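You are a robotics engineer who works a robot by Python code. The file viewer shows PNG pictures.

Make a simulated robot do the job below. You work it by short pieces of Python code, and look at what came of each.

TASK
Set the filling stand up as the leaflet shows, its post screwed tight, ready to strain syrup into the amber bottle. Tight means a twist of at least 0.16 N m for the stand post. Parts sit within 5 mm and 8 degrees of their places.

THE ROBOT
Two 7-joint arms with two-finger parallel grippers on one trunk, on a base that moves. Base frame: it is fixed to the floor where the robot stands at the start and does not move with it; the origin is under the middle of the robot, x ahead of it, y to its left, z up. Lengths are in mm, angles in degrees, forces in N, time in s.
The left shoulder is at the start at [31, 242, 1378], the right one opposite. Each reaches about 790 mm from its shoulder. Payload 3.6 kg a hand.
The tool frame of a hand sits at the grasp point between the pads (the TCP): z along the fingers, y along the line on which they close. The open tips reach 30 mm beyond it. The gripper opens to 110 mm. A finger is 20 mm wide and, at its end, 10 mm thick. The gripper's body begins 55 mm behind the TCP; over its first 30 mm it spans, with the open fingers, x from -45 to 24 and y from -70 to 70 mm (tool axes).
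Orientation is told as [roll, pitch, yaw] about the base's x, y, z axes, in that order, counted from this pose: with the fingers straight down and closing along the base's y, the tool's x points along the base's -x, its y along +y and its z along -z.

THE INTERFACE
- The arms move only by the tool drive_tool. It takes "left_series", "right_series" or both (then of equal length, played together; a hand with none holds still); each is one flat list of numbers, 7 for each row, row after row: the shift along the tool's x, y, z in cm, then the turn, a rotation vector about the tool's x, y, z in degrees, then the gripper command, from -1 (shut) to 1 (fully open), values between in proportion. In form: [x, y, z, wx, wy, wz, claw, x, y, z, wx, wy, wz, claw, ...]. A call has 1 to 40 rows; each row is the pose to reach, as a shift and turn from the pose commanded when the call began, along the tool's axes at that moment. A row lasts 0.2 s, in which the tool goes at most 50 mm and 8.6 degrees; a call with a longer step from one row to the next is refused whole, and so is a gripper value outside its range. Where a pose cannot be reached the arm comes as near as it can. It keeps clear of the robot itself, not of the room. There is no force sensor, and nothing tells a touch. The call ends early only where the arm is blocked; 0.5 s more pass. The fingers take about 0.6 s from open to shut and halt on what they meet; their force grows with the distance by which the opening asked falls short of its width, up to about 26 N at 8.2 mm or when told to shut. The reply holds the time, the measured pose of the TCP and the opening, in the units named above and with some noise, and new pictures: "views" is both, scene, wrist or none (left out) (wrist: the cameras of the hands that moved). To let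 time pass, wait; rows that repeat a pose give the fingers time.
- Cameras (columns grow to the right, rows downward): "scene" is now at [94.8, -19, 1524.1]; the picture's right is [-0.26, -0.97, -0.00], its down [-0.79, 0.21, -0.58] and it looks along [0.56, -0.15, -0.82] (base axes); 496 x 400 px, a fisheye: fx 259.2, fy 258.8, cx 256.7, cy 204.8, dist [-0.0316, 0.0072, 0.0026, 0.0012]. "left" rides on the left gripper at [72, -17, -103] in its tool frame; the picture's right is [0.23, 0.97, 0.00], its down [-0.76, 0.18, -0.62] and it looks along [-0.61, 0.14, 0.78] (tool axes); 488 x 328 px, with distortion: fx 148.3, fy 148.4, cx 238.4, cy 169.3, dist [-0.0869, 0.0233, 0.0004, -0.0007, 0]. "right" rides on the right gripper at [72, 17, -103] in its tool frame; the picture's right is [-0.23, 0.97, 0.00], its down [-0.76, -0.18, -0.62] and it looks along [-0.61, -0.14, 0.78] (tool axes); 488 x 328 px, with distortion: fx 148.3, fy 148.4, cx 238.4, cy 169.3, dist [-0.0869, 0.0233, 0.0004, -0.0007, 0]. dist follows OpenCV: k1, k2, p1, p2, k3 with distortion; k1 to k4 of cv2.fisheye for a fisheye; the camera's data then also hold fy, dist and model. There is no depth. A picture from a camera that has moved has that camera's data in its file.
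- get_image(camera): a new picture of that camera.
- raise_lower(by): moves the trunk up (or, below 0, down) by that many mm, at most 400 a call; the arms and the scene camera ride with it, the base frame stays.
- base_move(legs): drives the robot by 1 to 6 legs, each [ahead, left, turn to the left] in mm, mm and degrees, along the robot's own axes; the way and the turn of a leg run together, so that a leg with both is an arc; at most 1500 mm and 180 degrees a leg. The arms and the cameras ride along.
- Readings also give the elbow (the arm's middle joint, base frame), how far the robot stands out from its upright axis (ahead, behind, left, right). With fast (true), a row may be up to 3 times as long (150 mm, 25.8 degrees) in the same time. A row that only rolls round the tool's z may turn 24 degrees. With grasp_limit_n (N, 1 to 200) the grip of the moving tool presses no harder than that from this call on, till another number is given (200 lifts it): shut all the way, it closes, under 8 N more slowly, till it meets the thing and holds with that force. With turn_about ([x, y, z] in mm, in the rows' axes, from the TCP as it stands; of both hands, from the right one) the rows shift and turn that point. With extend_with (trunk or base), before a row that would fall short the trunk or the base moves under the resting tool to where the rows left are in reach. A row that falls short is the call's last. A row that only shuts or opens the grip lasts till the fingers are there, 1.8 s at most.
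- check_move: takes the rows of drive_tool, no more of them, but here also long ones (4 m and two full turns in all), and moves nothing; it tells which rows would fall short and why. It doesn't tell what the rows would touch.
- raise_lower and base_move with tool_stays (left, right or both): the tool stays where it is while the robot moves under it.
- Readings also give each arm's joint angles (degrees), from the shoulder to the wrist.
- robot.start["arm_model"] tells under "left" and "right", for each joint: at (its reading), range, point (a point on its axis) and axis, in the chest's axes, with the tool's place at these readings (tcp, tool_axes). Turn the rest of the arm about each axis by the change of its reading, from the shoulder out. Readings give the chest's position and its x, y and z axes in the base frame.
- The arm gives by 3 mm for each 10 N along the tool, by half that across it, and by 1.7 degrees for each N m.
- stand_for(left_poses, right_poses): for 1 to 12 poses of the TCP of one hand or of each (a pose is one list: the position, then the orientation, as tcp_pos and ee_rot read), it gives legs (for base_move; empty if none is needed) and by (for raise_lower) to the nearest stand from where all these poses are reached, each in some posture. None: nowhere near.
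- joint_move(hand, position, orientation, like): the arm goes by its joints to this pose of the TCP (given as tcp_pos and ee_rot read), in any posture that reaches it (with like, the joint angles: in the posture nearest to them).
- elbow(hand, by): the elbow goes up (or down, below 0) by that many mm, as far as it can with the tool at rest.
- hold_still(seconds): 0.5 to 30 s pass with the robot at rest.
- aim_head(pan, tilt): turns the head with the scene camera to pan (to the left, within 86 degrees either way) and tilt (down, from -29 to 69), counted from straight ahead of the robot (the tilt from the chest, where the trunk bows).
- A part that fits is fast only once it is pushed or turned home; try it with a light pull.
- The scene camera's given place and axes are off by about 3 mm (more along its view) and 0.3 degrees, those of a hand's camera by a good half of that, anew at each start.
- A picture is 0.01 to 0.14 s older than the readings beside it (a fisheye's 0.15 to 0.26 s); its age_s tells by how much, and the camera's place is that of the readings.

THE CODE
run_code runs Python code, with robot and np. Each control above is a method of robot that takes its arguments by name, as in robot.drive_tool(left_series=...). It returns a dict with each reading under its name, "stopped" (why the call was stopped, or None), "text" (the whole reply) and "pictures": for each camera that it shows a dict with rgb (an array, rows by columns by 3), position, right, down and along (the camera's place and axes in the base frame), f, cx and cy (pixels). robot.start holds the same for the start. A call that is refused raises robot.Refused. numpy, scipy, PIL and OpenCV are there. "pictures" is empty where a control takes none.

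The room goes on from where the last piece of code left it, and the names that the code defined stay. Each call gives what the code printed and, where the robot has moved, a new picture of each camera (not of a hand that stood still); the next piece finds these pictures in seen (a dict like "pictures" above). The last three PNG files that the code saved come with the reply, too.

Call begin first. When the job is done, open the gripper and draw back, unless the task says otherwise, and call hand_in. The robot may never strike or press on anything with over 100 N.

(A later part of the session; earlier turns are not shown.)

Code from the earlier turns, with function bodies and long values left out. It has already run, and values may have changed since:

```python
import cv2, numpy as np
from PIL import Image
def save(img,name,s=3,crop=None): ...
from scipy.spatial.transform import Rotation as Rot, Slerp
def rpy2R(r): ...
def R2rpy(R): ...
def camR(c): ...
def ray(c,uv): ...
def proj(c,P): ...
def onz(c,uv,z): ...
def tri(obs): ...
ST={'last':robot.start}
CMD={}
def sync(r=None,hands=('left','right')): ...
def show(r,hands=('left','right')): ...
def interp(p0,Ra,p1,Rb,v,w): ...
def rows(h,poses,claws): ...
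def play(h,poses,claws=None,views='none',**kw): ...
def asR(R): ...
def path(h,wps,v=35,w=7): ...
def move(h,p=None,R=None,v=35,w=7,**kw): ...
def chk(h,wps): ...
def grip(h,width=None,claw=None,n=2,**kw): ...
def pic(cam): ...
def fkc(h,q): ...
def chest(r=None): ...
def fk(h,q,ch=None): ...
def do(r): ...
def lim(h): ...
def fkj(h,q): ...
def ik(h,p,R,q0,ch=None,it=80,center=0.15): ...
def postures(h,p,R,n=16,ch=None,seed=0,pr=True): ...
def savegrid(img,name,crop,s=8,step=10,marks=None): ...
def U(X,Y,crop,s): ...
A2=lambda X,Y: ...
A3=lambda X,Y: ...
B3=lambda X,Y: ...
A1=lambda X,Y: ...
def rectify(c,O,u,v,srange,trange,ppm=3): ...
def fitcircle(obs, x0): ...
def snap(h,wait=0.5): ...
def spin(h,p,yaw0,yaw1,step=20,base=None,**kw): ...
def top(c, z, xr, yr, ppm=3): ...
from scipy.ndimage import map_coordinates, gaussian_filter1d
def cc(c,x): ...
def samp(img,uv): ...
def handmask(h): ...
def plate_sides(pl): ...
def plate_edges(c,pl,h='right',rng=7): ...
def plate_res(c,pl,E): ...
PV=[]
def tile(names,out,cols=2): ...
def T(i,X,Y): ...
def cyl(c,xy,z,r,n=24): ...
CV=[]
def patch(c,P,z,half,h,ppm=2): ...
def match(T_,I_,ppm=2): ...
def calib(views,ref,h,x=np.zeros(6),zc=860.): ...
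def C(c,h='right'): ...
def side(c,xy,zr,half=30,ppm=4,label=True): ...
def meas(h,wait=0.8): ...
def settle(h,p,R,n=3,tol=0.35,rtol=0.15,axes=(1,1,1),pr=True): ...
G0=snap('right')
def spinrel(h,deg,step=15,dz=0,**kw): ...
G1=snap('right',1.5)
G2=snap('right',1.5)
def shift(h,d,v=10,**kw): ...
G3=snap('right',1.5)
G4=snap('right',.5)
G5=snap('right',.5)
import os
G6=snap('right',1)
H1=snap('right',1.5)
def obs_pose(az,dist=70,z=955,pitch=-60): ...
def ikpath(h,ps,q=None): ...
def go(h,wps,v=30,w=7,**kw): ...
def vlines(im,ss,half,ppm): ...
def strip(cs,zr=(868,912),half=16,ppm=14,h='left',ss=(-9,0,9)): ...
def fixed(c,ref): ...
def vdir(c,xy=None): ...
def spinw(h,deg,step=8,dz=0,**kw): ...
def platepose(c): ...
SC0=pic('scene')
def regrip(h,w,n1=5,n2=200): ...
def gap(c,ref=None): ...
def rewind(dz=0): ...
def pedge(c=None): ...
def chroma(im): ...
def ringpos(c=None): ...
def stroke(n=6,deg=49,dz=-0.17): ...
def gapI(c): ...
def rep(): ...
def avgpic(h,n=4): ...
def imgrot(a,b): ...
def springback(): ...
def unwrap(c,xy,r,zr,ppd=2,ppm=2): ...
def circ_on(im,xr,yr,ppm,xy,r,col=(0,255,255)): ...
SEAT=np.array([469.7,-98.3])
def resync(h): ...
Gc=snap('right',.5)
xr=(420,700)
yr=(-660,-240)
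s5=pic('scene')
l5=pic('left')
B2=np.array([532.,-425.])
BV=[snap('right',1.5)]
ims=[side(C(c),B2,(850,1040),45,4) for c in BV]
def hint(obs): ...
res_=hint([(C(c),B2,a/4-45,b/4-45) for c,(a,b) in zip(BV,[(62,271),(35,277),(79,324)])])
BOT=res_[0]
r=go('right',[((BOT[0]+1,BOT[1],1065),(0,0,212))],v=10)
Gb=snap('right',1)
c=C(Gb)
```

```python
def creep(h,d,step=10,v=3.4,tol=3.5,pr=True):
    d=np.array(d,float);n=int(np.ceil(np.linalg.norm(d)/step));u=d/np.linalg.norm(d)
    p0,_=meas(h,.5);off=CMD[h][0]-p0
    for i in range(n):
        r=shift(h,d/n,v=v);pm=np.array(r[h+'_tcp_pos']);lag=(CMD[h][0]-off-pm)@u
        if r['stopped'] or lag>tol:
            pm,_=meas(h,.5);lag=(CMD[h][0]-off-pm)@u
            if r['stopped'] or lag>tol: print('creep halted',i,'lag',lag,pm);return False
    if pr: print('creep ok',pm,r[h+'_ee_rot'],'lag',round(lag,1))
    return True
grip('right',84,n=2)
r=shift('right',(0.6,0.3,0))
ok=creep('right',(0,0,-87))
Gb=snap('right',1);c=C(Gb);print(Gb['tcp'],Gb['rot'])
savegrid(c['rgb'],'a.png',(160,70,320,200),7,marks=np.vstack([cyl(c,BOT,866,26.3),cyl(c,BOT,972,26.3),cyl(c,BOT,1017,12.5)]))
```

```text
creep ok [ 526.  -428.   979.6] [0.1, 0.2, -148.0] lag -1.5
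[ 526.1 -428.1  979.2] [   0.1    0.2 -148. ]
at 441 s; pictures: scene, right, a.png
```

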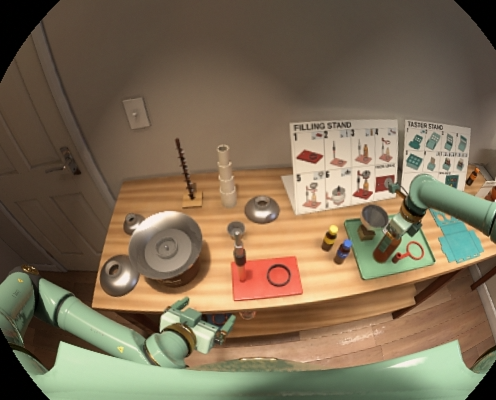

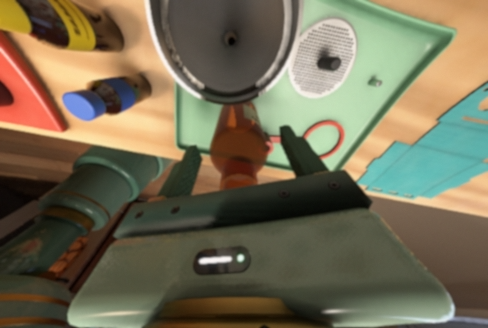

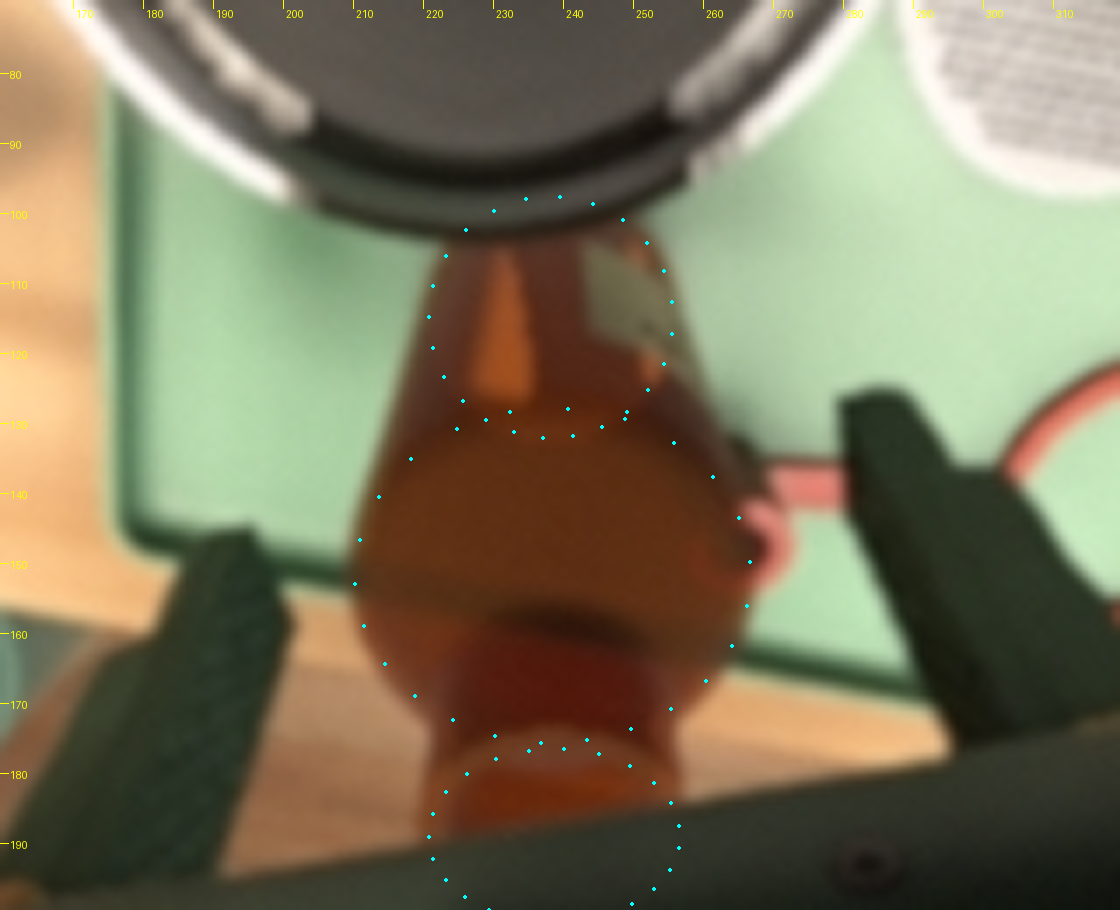

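```python
r=shift('right',(0.8,-0.8,0))
r=regrip('right',62,5,22);show(r,('right',))
Gb1=snap('right',.5)
r=shift('right',(0,0,25),v=6)
r=shift('right',(-10,0,105),v=20)
Gb2=snap('right',.5)
r=spinrel('right',-120,12)
r=go('right',[((480,-200,1110),None),((*SEAT,1060),(0,0,92))],v=20);resync('right');show(r,('right',))
Gb3=snap('right',1.5)
for i,c in enumerate((Gb1,Gb2,Gb3)): savegrid(c['rgb'],f't{i}.png',(190,70,290,200),5)
tile(['t0.png','t1.png','t2.png'],'a.png',3)
for i in range(3): os.remove(f't{i}.png')
```

```text
right [528.2, -428.9, 979.9] [-0.1, 0.0, -148.0] w 54.7 q [66.4, 54.7, -92.9, 78.6, 101.0, -75.9, -164.0] el [285.7, -515.3, 1301.0]
t 445.9 stopped None
cmd-meas [ 1.3  1.2 -3.4] [-0.39 -0.31 -0.1 ]
right [468.3, -99.7, 1063.2] [0.3, -0.4, 92.1] w 54.7 q [86.2, 20.6, -107.6, 100.0, 106.2, -84.9, 14.0] el [400.5, -364.6, 1346.8]
t 456.6 stopped None
at 459 s; pictures: scene, right, a.png
```

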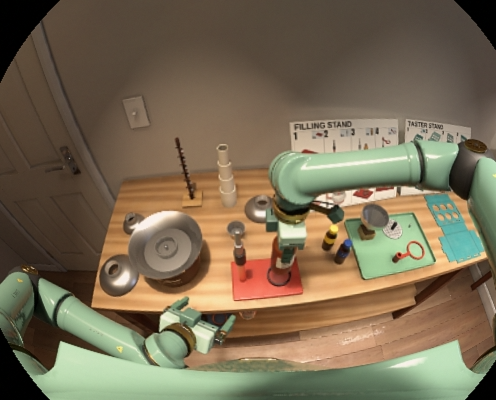

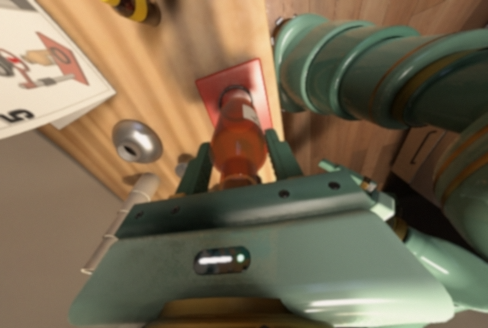

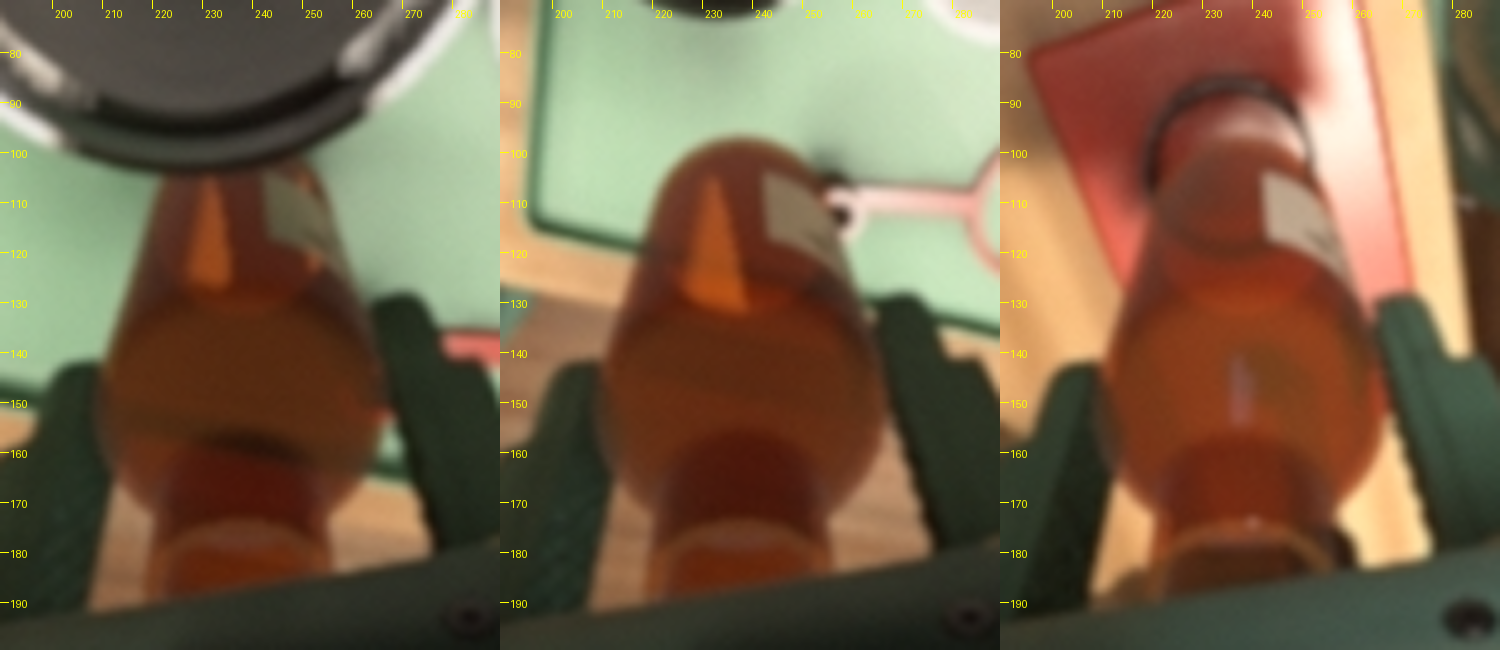

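```python
p,R=CMD['right']
r=play('right',[(p+[1.2,1.2,0],Rot.from_rotvec(np.radians([-0.3,-0.25,0])).as_matrix()@R)])
ok=creep('right',(0,0,-55),step=14)
r=go('left',[((350,10,950),(0,-60,-35))],v=15)
la=snap('left',1.5);ra=snap('right',.5);sa=pic('scene');print(ra['tcp'],ra['rot'])
Image.fromarray(np.hstack([side(la,SEAT,(860,960),45,8),side(sa,SEAT,(860,960),45,8)])).save('a.png')
c=C(ra);savegrid(c['rgb'],'b.png',(200,75,275,135),12,marks=np.vstack([cyl(c,SEAT,887,32.5,36),cyl(c,SEAT,895,27)]))
```

```text
creep ok [ 469.6  -97.1 1007.9] [-0.2, 0.1, 91.6] lag -1.2
[ 469.3  -97.  1007.9] [-0.1  0.1 91.6]
at 468 s; pictures: scene, right, left, a.png, b.png
```

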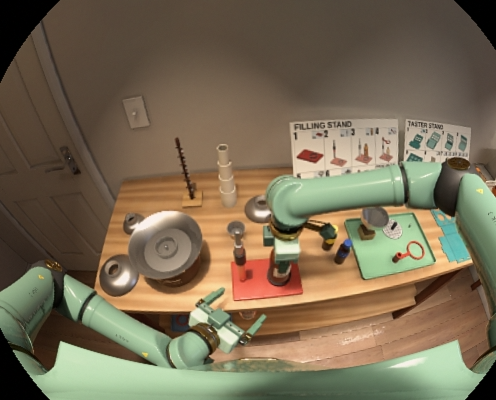

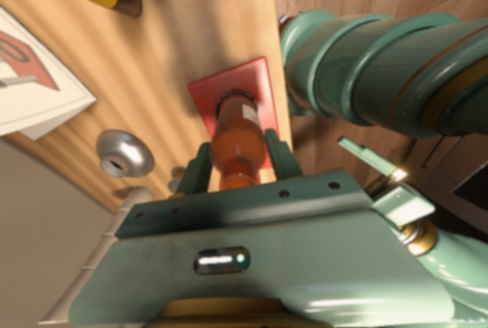

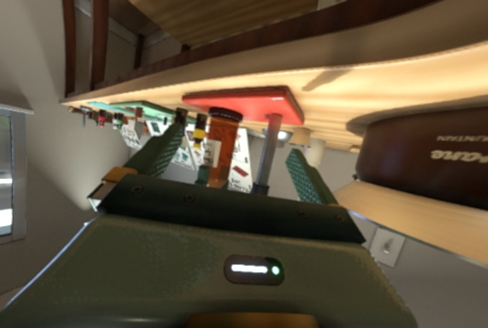

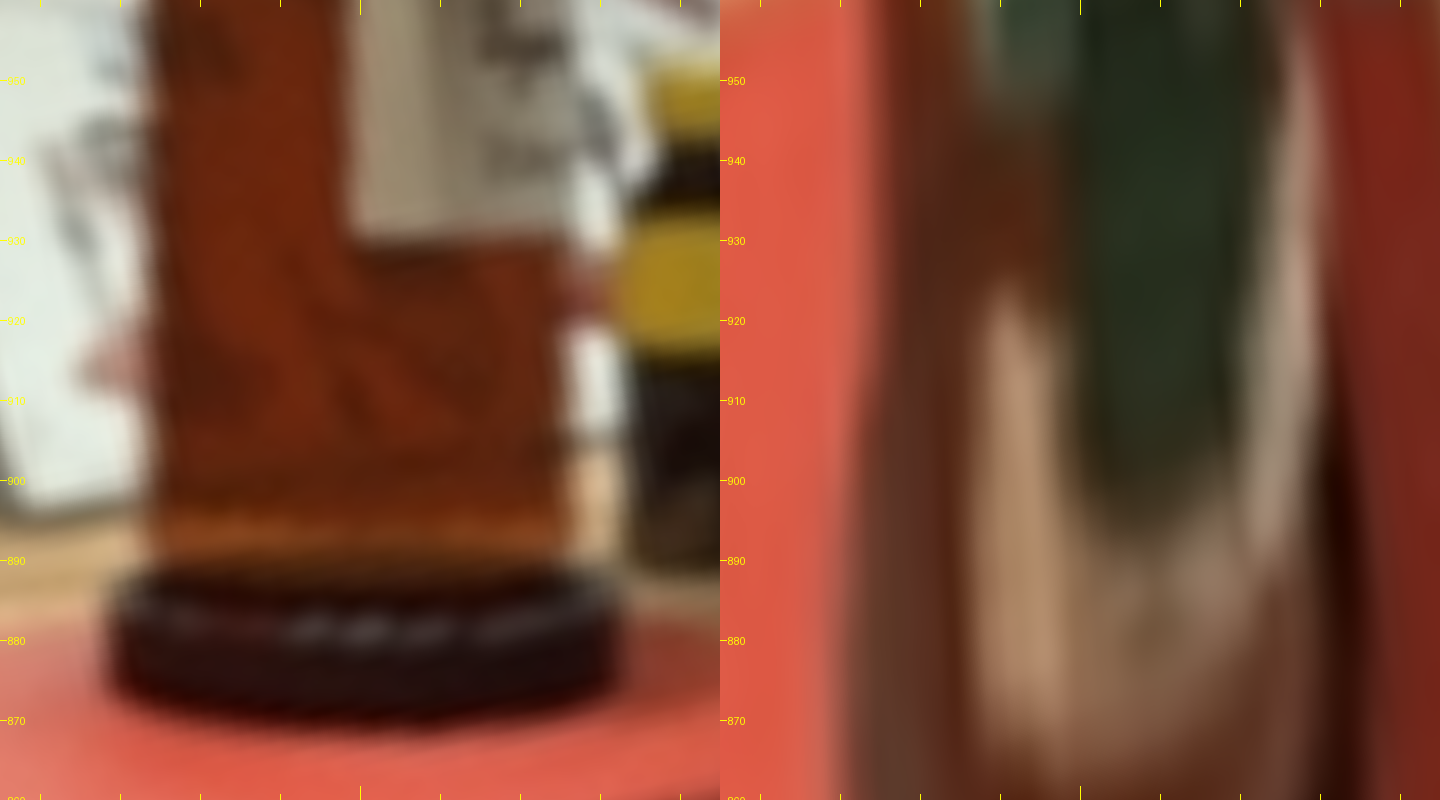

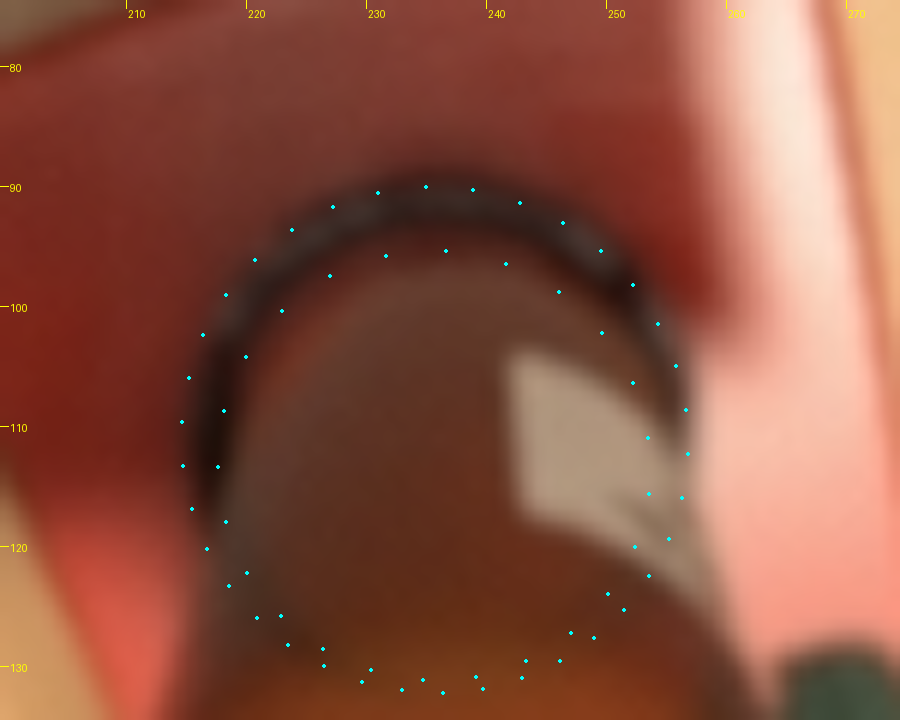

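```python
r=shift('right',(1.8,-2.0,0))
r=shift('right',(0,0,-4),v=2)
ra=snap('right',1.2);lb=snap('left',.5);print(ra['tcp'])
c=C(ra);savegrid(c['rgb'],'b.png',(200,75,275,135),12)
Image.fromarray(side(fixed(lb,la),SEAT,(860,930),45,8)).save('a.png')
```

```text
[ 471.3  -98.3 1004.1]
at 471 s; pictures: scene, right, b.png, a.png
```

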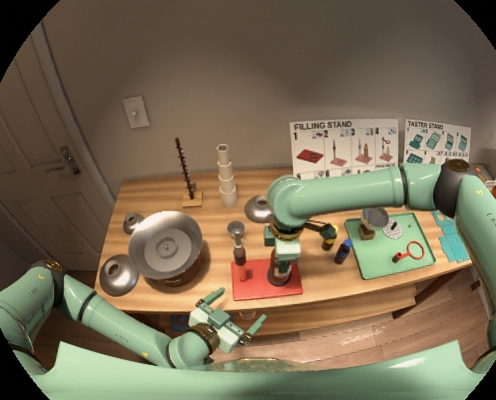

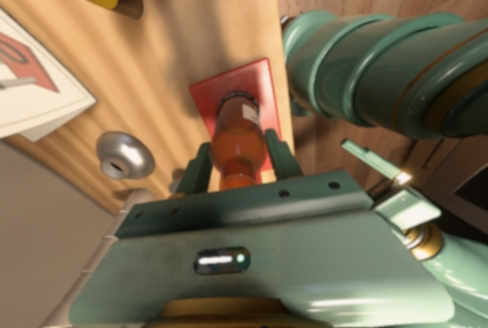

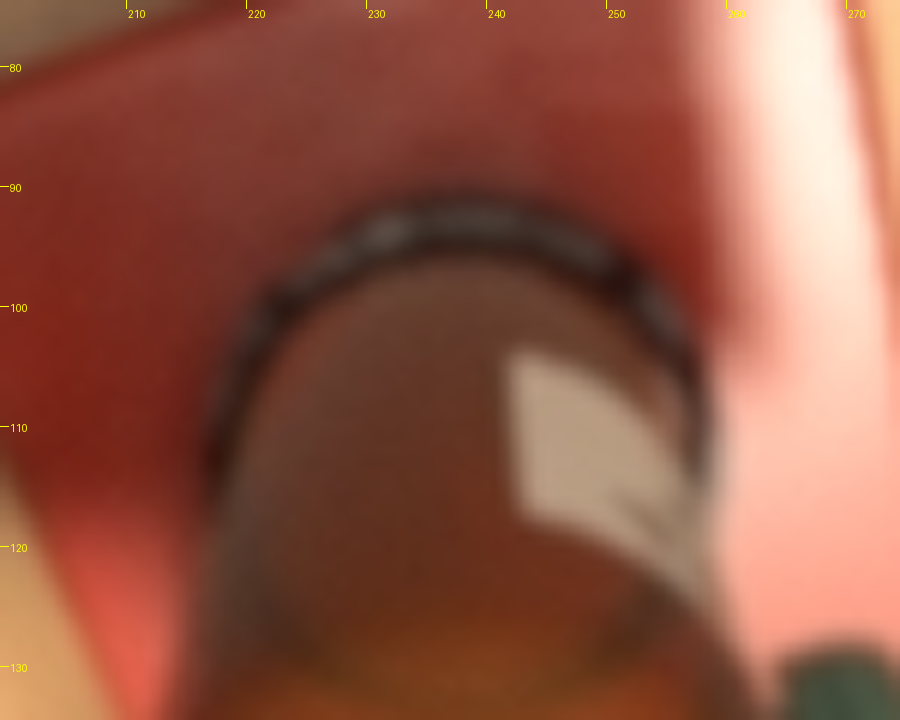

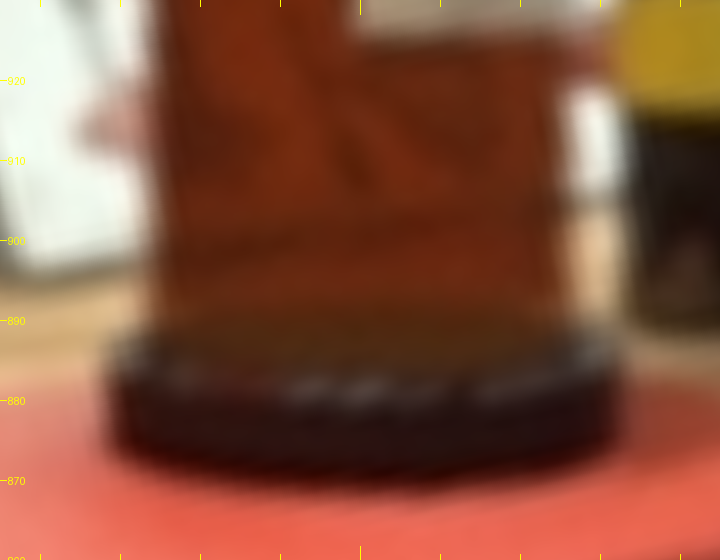

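```python
def labelz(c):
    im=side(fixed(c,la),SEAT,(890,940),45,8,label=False).astype(float);pr=im[:,380:450,1].mean(1)
    return round(940-np.argmin(gaussian_filter1d(pr,4,order=1))/8,1)
z0=labelz(lb);print(z0)
for i in range(7):
    r=shift('right',(0,0,-2.7),v=1.4);c=snap('left',.7);z=labelz(c);print(round(CMD['right'][0][2],1),ST['last']['right_tcp_pos'],z)
    if z0-z<1.0: break
    z0=z
```

```text
925.8
998.3 [471.6, -97.9, 1001.9] 923.2
995.6 [471.2, -98.3, 998.5] 920.6
992.9 [471.6, -98.1, 996.0] 917.4
990.2 [471.8, -99.0, 994.5] 914.6
987.5 [471.2, -98.7, 992.0] 912.1
984.8 [470.8, -99.0, 991.8] 912.2
at 480 s; pictures: scene, right
```

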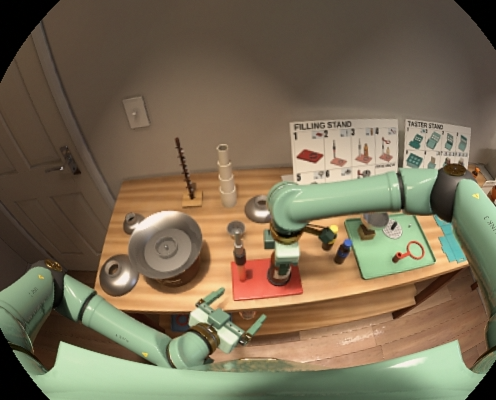

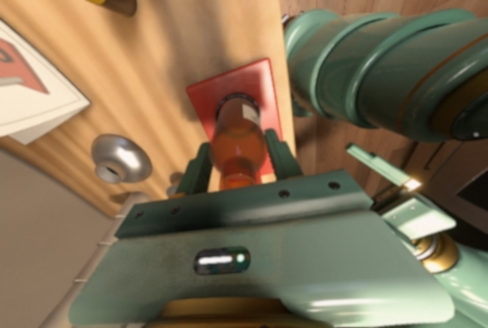

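```python
r=shift('right',(0,0,2.4),v=1.2)
grip('right',80,n=4);robot.hold_still(seconds=.5)
r=shift('right',(0,0,70),v=8)
r=shift('right',(0,-30,60),v=20)
lc=snap('left',1)
Image.fromarray(side(lc,SEAT,(860,1040),45,5)).save('a.png')
SL=np.array([505.,-480.])
r=go('right',[((500,-400,1100),(0,0,100)),((*SL,1020),(0,0,100))]);resync('right');show(r,('right',))
RV=[snap('right',1.5)]
for d in (-90,180):
    r=spinrel('right',d);RV.append(snap('right',1.5));show(r,('right',))
xr=(470,590);yr=(-625,-455)
Image.fromarray(np.vstack([np.hstack([top(C(c),z,xr,yr,3) for c in RV]) for z in (871,904)])).save('b.png')
```

```text
cmd-meas [ 3.2 -0.9 -4.4] [-0.51  0.01  0.1 ]
right [501.5, -479.3, 1024.5] [0.0, -0.6, 99.9] w 79.8 q [76.1, 65.2, -101.4, 85.7, 106.8, -75.6, -56.5] el [252.8, -552.4, 1339.2]
t 490.2 stopped None
right [501.8, -479.6, 1022.2] [0.4, 0.0, 9.7] w 79.8 q [80.8, 64.5, -107.8, 85.5, 108.0, -73.2, 33.1] el [256.1, -552.1, 1346.2]
t 493.9 stopped None
right [502.8, -480.2, 1021.0] [-0.3, -0.2, -170.0] w 79.8 q [72.7, 65.2, -96.3, 85.4, 105.9, -78.1, -145.8] el [249.0, -552.5, 1329.9]
t 498.2 stopped None
at 500 s; pictures: scene, right, a.png, b.png
```

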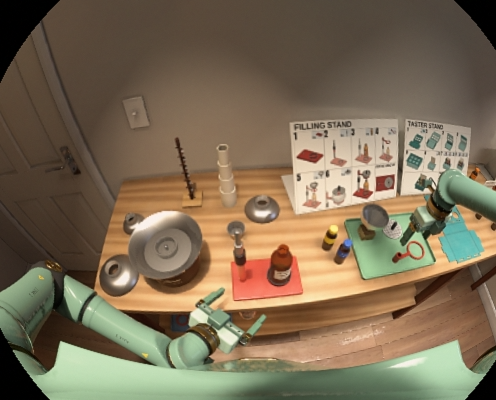

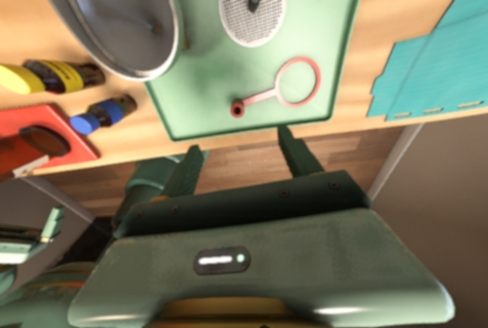

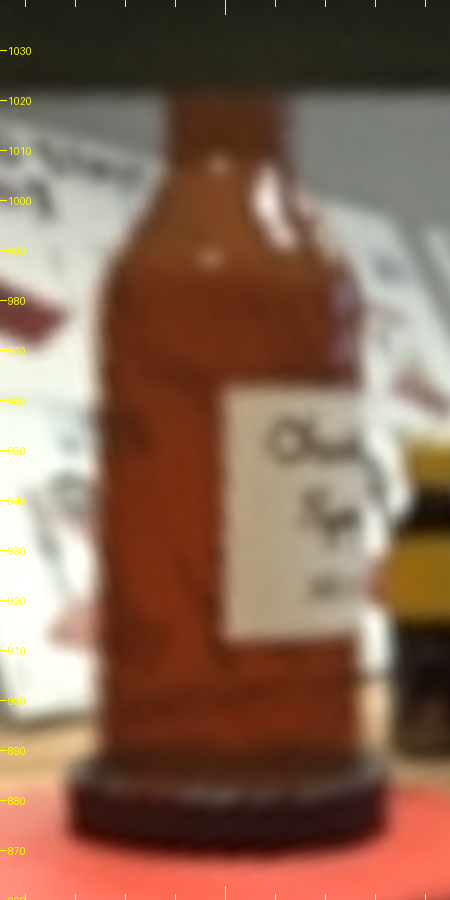

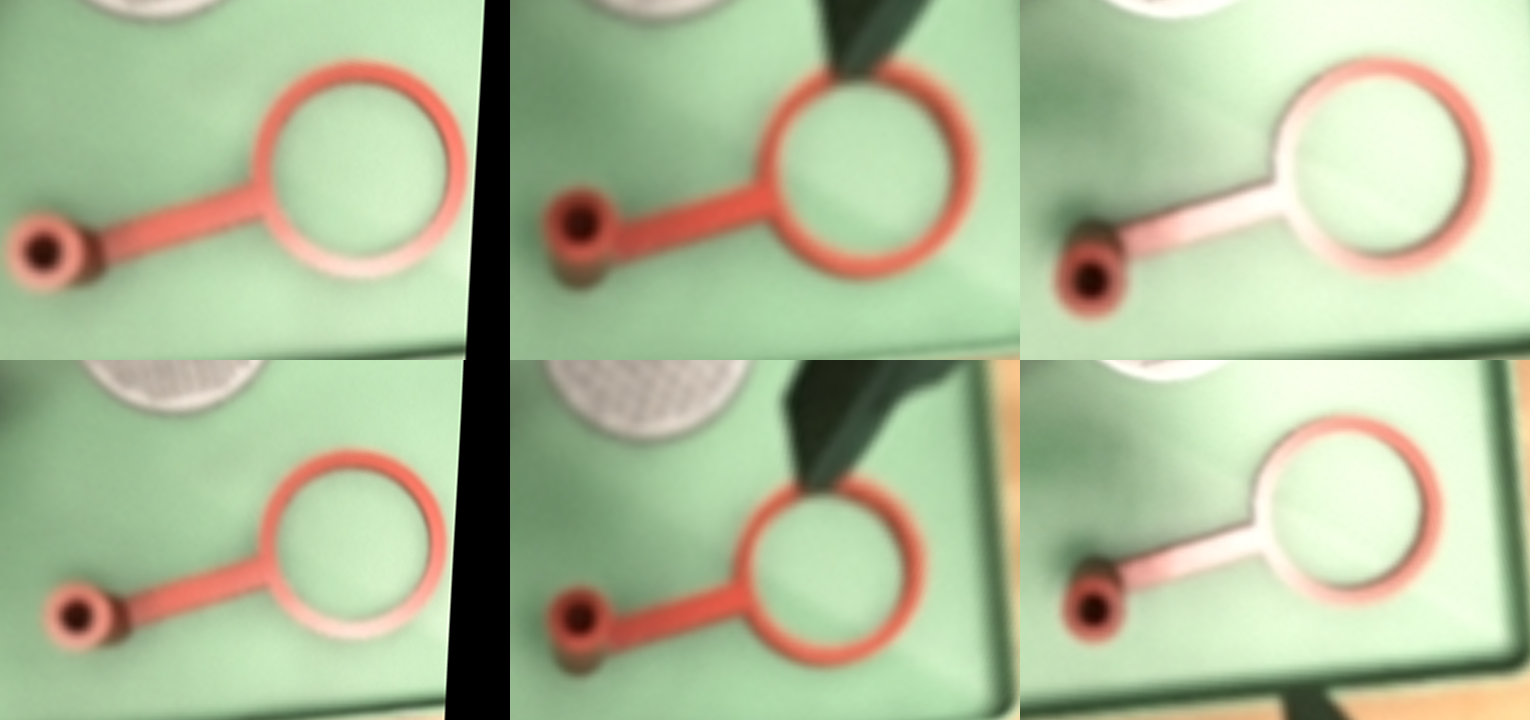

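```python
SL=np.array([505.5,-479.3]);RG=np.array([534.4,-574.6])
def rebase(h,n=1):
    # make my tracked command agree with the readings (no motion)
    CMD[h]=meas(h,.8)
r=spinrel('right',-83);grip('right',50,n=2);rebase('right')
r=go('right',[((*SL,950),(0,0,107))],v=12);resync('right');show(r,('right',))
Gr=snap('right',1);c=C(Gr)
savegrid(c['rgb'],'a.png',(180,20,300,170),7,marks=np.vstack([cyl(c,SL,901,11),cyl(c,SL,866,11),cyl(c,RG,871,36,48)]))
```

```text
cmd-meas [ 0.  -2.4 -0.2] [ 0.09 -0.29  0.  ]
right [505.7, -477.4, 950.7] [0.3, 0.0, 107.0] w 50.6 q [68.9, 58.1, -103.1, 75.0, 103.7, -65.7, -69.5] el [273.1, -533.1, 1302.8]
t 504.9 stopped None
at 506 s; pictures: scene, right, a.png
```

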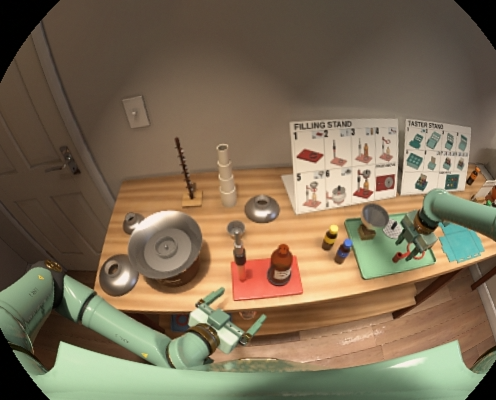

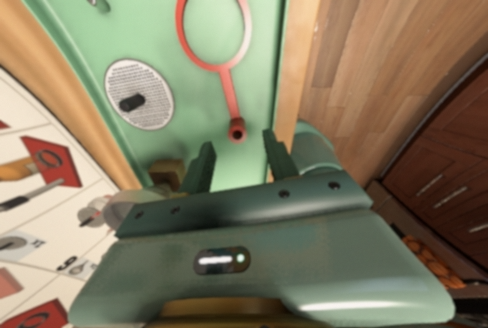

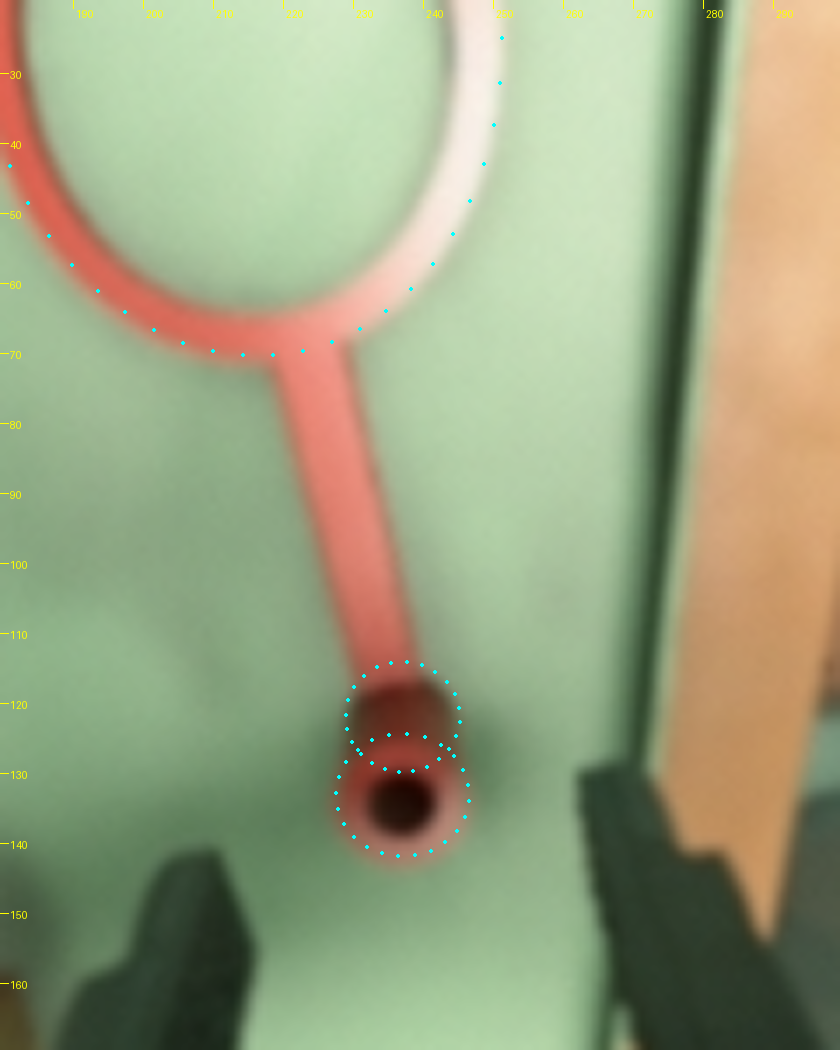

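```python
allr=[G0,G1,G2,G3,G4,G5,G6,Gb,Gb1,Gb2,Gb3,Gr,H1]+PV+CV+BV+RV
def toolcam(cs,h):
    P=np.mean([rpy2R(c['rot']).T@(c['position']-c['tcp']) for c in cs],0)
    Rm=Rot.from_matrix([rpy2R(c['rot']).T@camR(c) for c in cs]).mean().as_matrix()
    d=dict(cs[0]);d['position']=P;d['right'],d['down'],d['along']=Rm.T;return C(d,h)
TC=toolcam(allr,'right');print(TC['position'],TC['along'])
print('axis px',proj(TC,[[0,0,0],[0,0,35],[0,0,190]]))
r=shift('right',(0,-0.8,0))
ok=creep('right',(0,0,-48.5),step=8,v=2.7,tol=3)
Gr=snap('right',1);c=C(Gr);print(Gr['tcp'],Gr['rot'])
savegrid(c['rgb'],'a.png',(190,90,290,190),9,marks=np.vstack([cyl(TC,(0,0),Gr['tcp'][2]-902,11),cyl(TC,(0,0),Gr['tcp'][2]-866,11),cyl(TC,(0,0),Gr['tcp'][2]-902,5.7)]))
```

```text
[  73.69   17.74 -109.04] [-0.61 -0.14  0.78]
axis px [[237.03 158.53]
 [237.14 140.01]
 [237.38 102.16]]
creep ok [ 505.1 -480.8  902.1] [0.3, 0.0, 107.0] lag 1.2
[ 505.4 -481.2  901.9] [  0.3   0.  107. ]
at 515 s; pictures: scene, right, a.png
```

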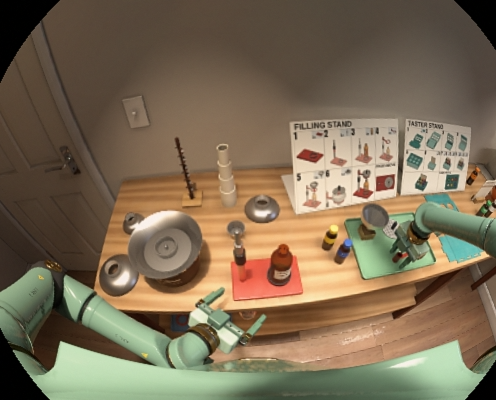

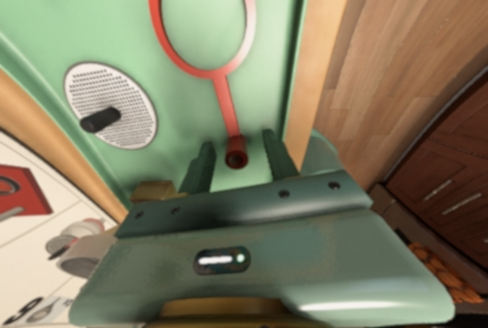

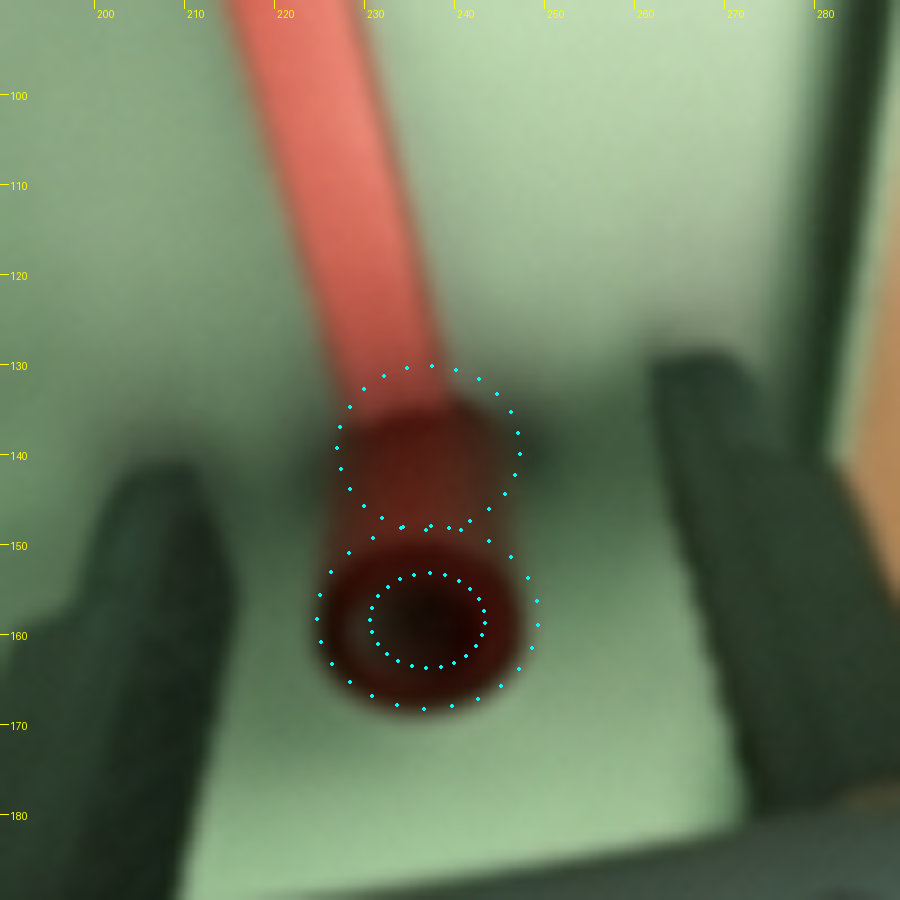

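```python
r=shift('right',(0.6,0.3,0))
r=regrip('right',30,5,200);show(r,('right',))
Gr1=snap('right',.5)
r=shift('right',(0,0,20),v=5)
r=shift('right',(0,0,150),v=25)
Gr2=snap('right',1)
mk=np.vstack([cyl(TC,(0,0),0,11),cyl(TC,(0,0),0,5.7),cyl(TC,(99.6,0),31,36,48)])
for i,c in enumerate((Gr1,Gr2)): savegrid(c['rgb'],f't{i}.png',(140,0,280,180),5,marks=mk)
tile(['t0.png','t1.png'],'a.png',2)
for i in range(2): os.remove(f't{i}.png')
POSTB=np.array([460.3,0.7]);STUD=POSTB
wp=[((335,40,1000),(0,-45,-45)),((365,100,1080),(0,-55,-50)),obs_pose(-52,125,1110,-68)]
ikpath('left',path('left',wp))
r=go('left',wp,v=20);show(r,('left',))
```

```text
right [506.3, -480.7, 901.4] [0.0, -0.1, 107.2] w 21.4 q [62.3, 52.6, -101.6, 65.3, 103.2, -59.7, -75.4] el [282.0, -515.4, 1274.0]
t 520.5 stopped None
end q [ 17.  70. -62. 137.  -6. -19.  63.] min margin 4 max err 0.0 elbow [ 147.  484. 1264.]
left [381.7, 99.8, 1110.3] [-0.8, -68.0, -51.1] w 110.1 q [62.6, 71.0, -112.7, 138.2, -36.3, -29.1, 105.1] el [203.8, 486.4, 1313.3]
t 527.7 stopped None
at 528 s; pictures: scene, right, left, a.png
```

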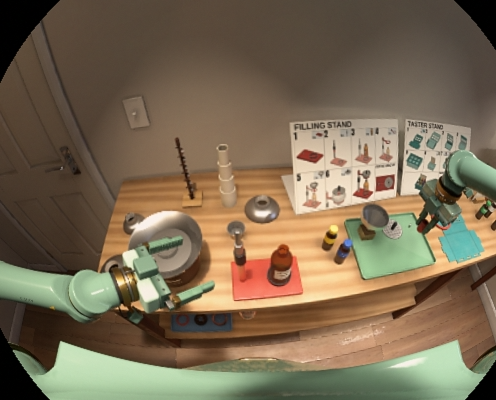

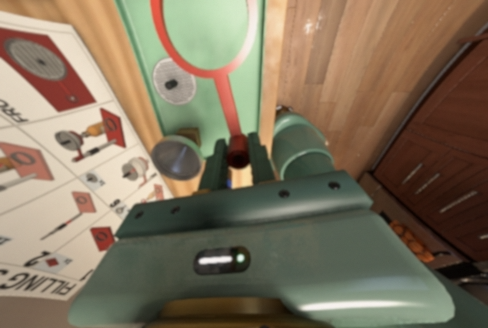

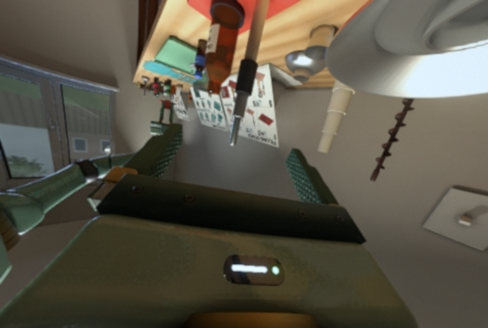

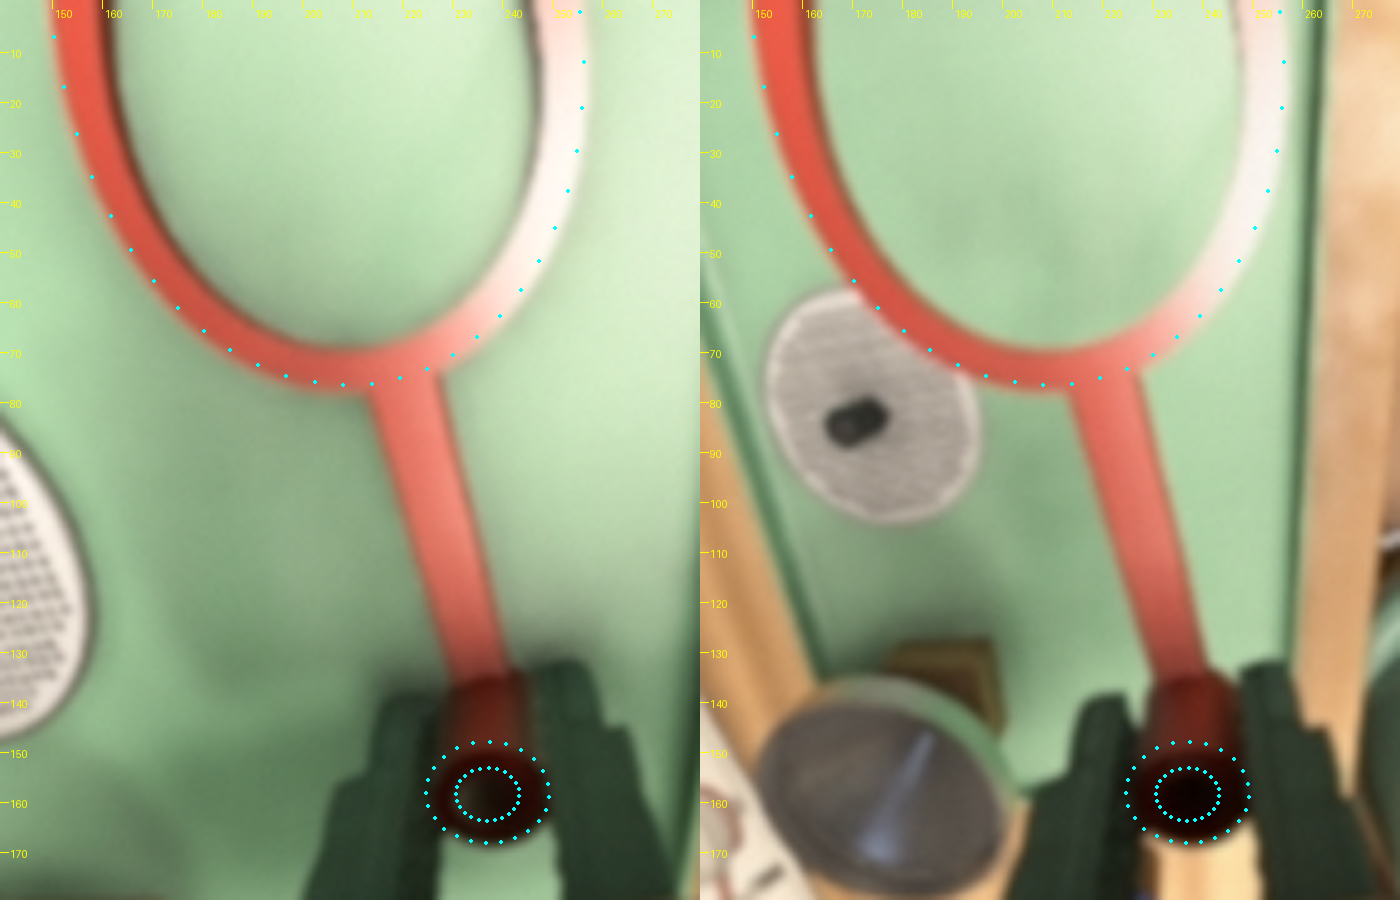

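```python
r=go('right',[((500,-400,1190),(0,0,100)),((*POSTB,1195),(0,0,95.4))],v=25);resync('right');show(r,('right',))
Ha=snap('right',1);La=snap('left',.5)
c=C(Ha)
savegrid(c['rgb'],'a.png',(160,20,290,180),7,marks=np.vstack([cyl(c,POSTB,1112,5.5,12),cyl(c,POSTB,1066,9),cyl(c,SEAT,1028,12.5)]))
Image.fromarray(vlines(side(La,POSTB,(1040,1190),35,6),(-5.5,5.5),35,6)).save('b.png')
```

```text
cmd-meas [ 3.4  0.1 -0.9] [ 0.14 -0.39  0.  ]
right [459.4, 1.4, 1196.7] [0.2, 0.0, 96.0] w 21.4 q [100.6, 4.8, -101.6, 92.5, 127.4, -94.6, 18.5] el [409.0, -279.9, 1438.4]
t 532.8 stopped None
at 535 s; pictures: scene, right, a.png, b.png
```

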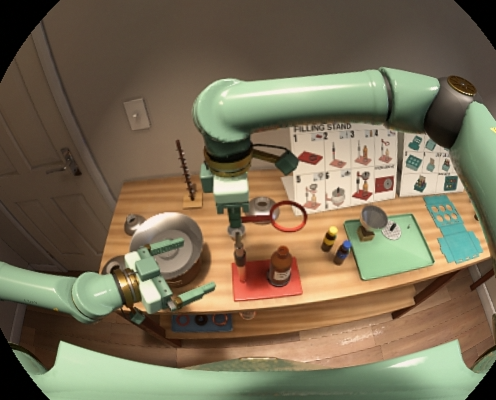

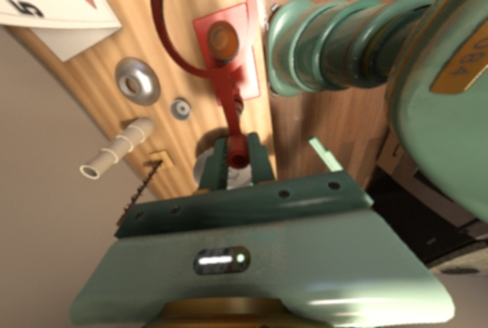

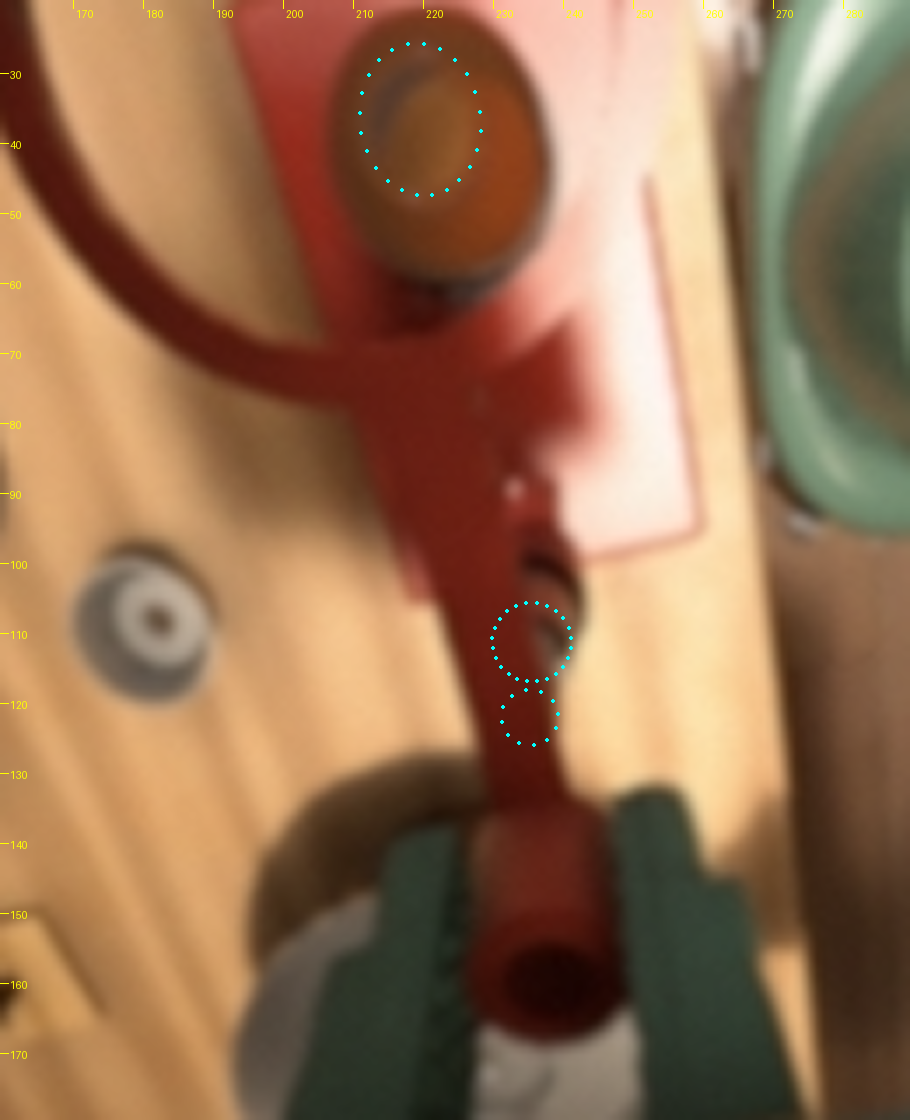

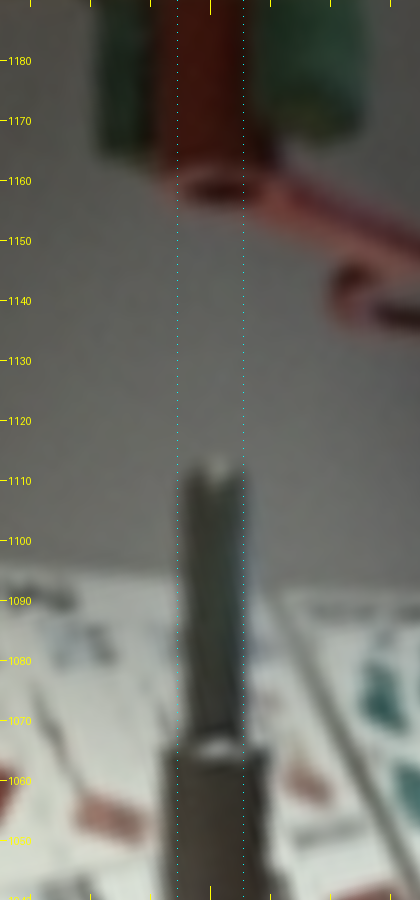

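```python
ok=creep('right',(0,0,-38),step=13)
Lb=snap('left',1.5)
wpC=[obs_pose(a,125,1112,-68) for a in (-65,-80,-92)]
ikpath('left',path('left',wpC))
wpD=[obs_pose(a,125,1105,-62) for a in (-40,-25,-12)]
ikpath('left',path('left',wpD))
r=go('left',wpC,v=15,w=5);Lc=snap('left',2);show(r,('left',))
print(vdir(Lb),vdir(Lc))
Image.fromarray(np.hstack([vlines(side(c,POSTB,(1090,1150),25,13),(-5.5,0,5.5),25,13) for c in (Lb,Lc)])).save('a.png')
```

```text
creep ok [ 458.5    0.  1156.7] [0.4, 0.1, 95.4] lag -1.2
end q [ 48.  58. -71.  98. -57.  59.  72.] min margin 12 max err 0.0 elbow [ 240.  452. 1270.]
end q [ -3.  28. -67. 141. -17. -93.  82.] min margin 0 max err 13.9 elbow [  87.  323. 1104.]
left [463.4, 127.4, 1111.2] [-0.1, -67.9, -92.0] w 110.1 q [39.3, 56.6, -58.9, 97.9, -65.1, 64.0, 75.1] el [229.9, 447.4, 1248.2]
t 543.2 stopped None
[-0.74 -0.67] [-1.   -0.03]
at 545 s; pictures: scene, right, left, a.png
```

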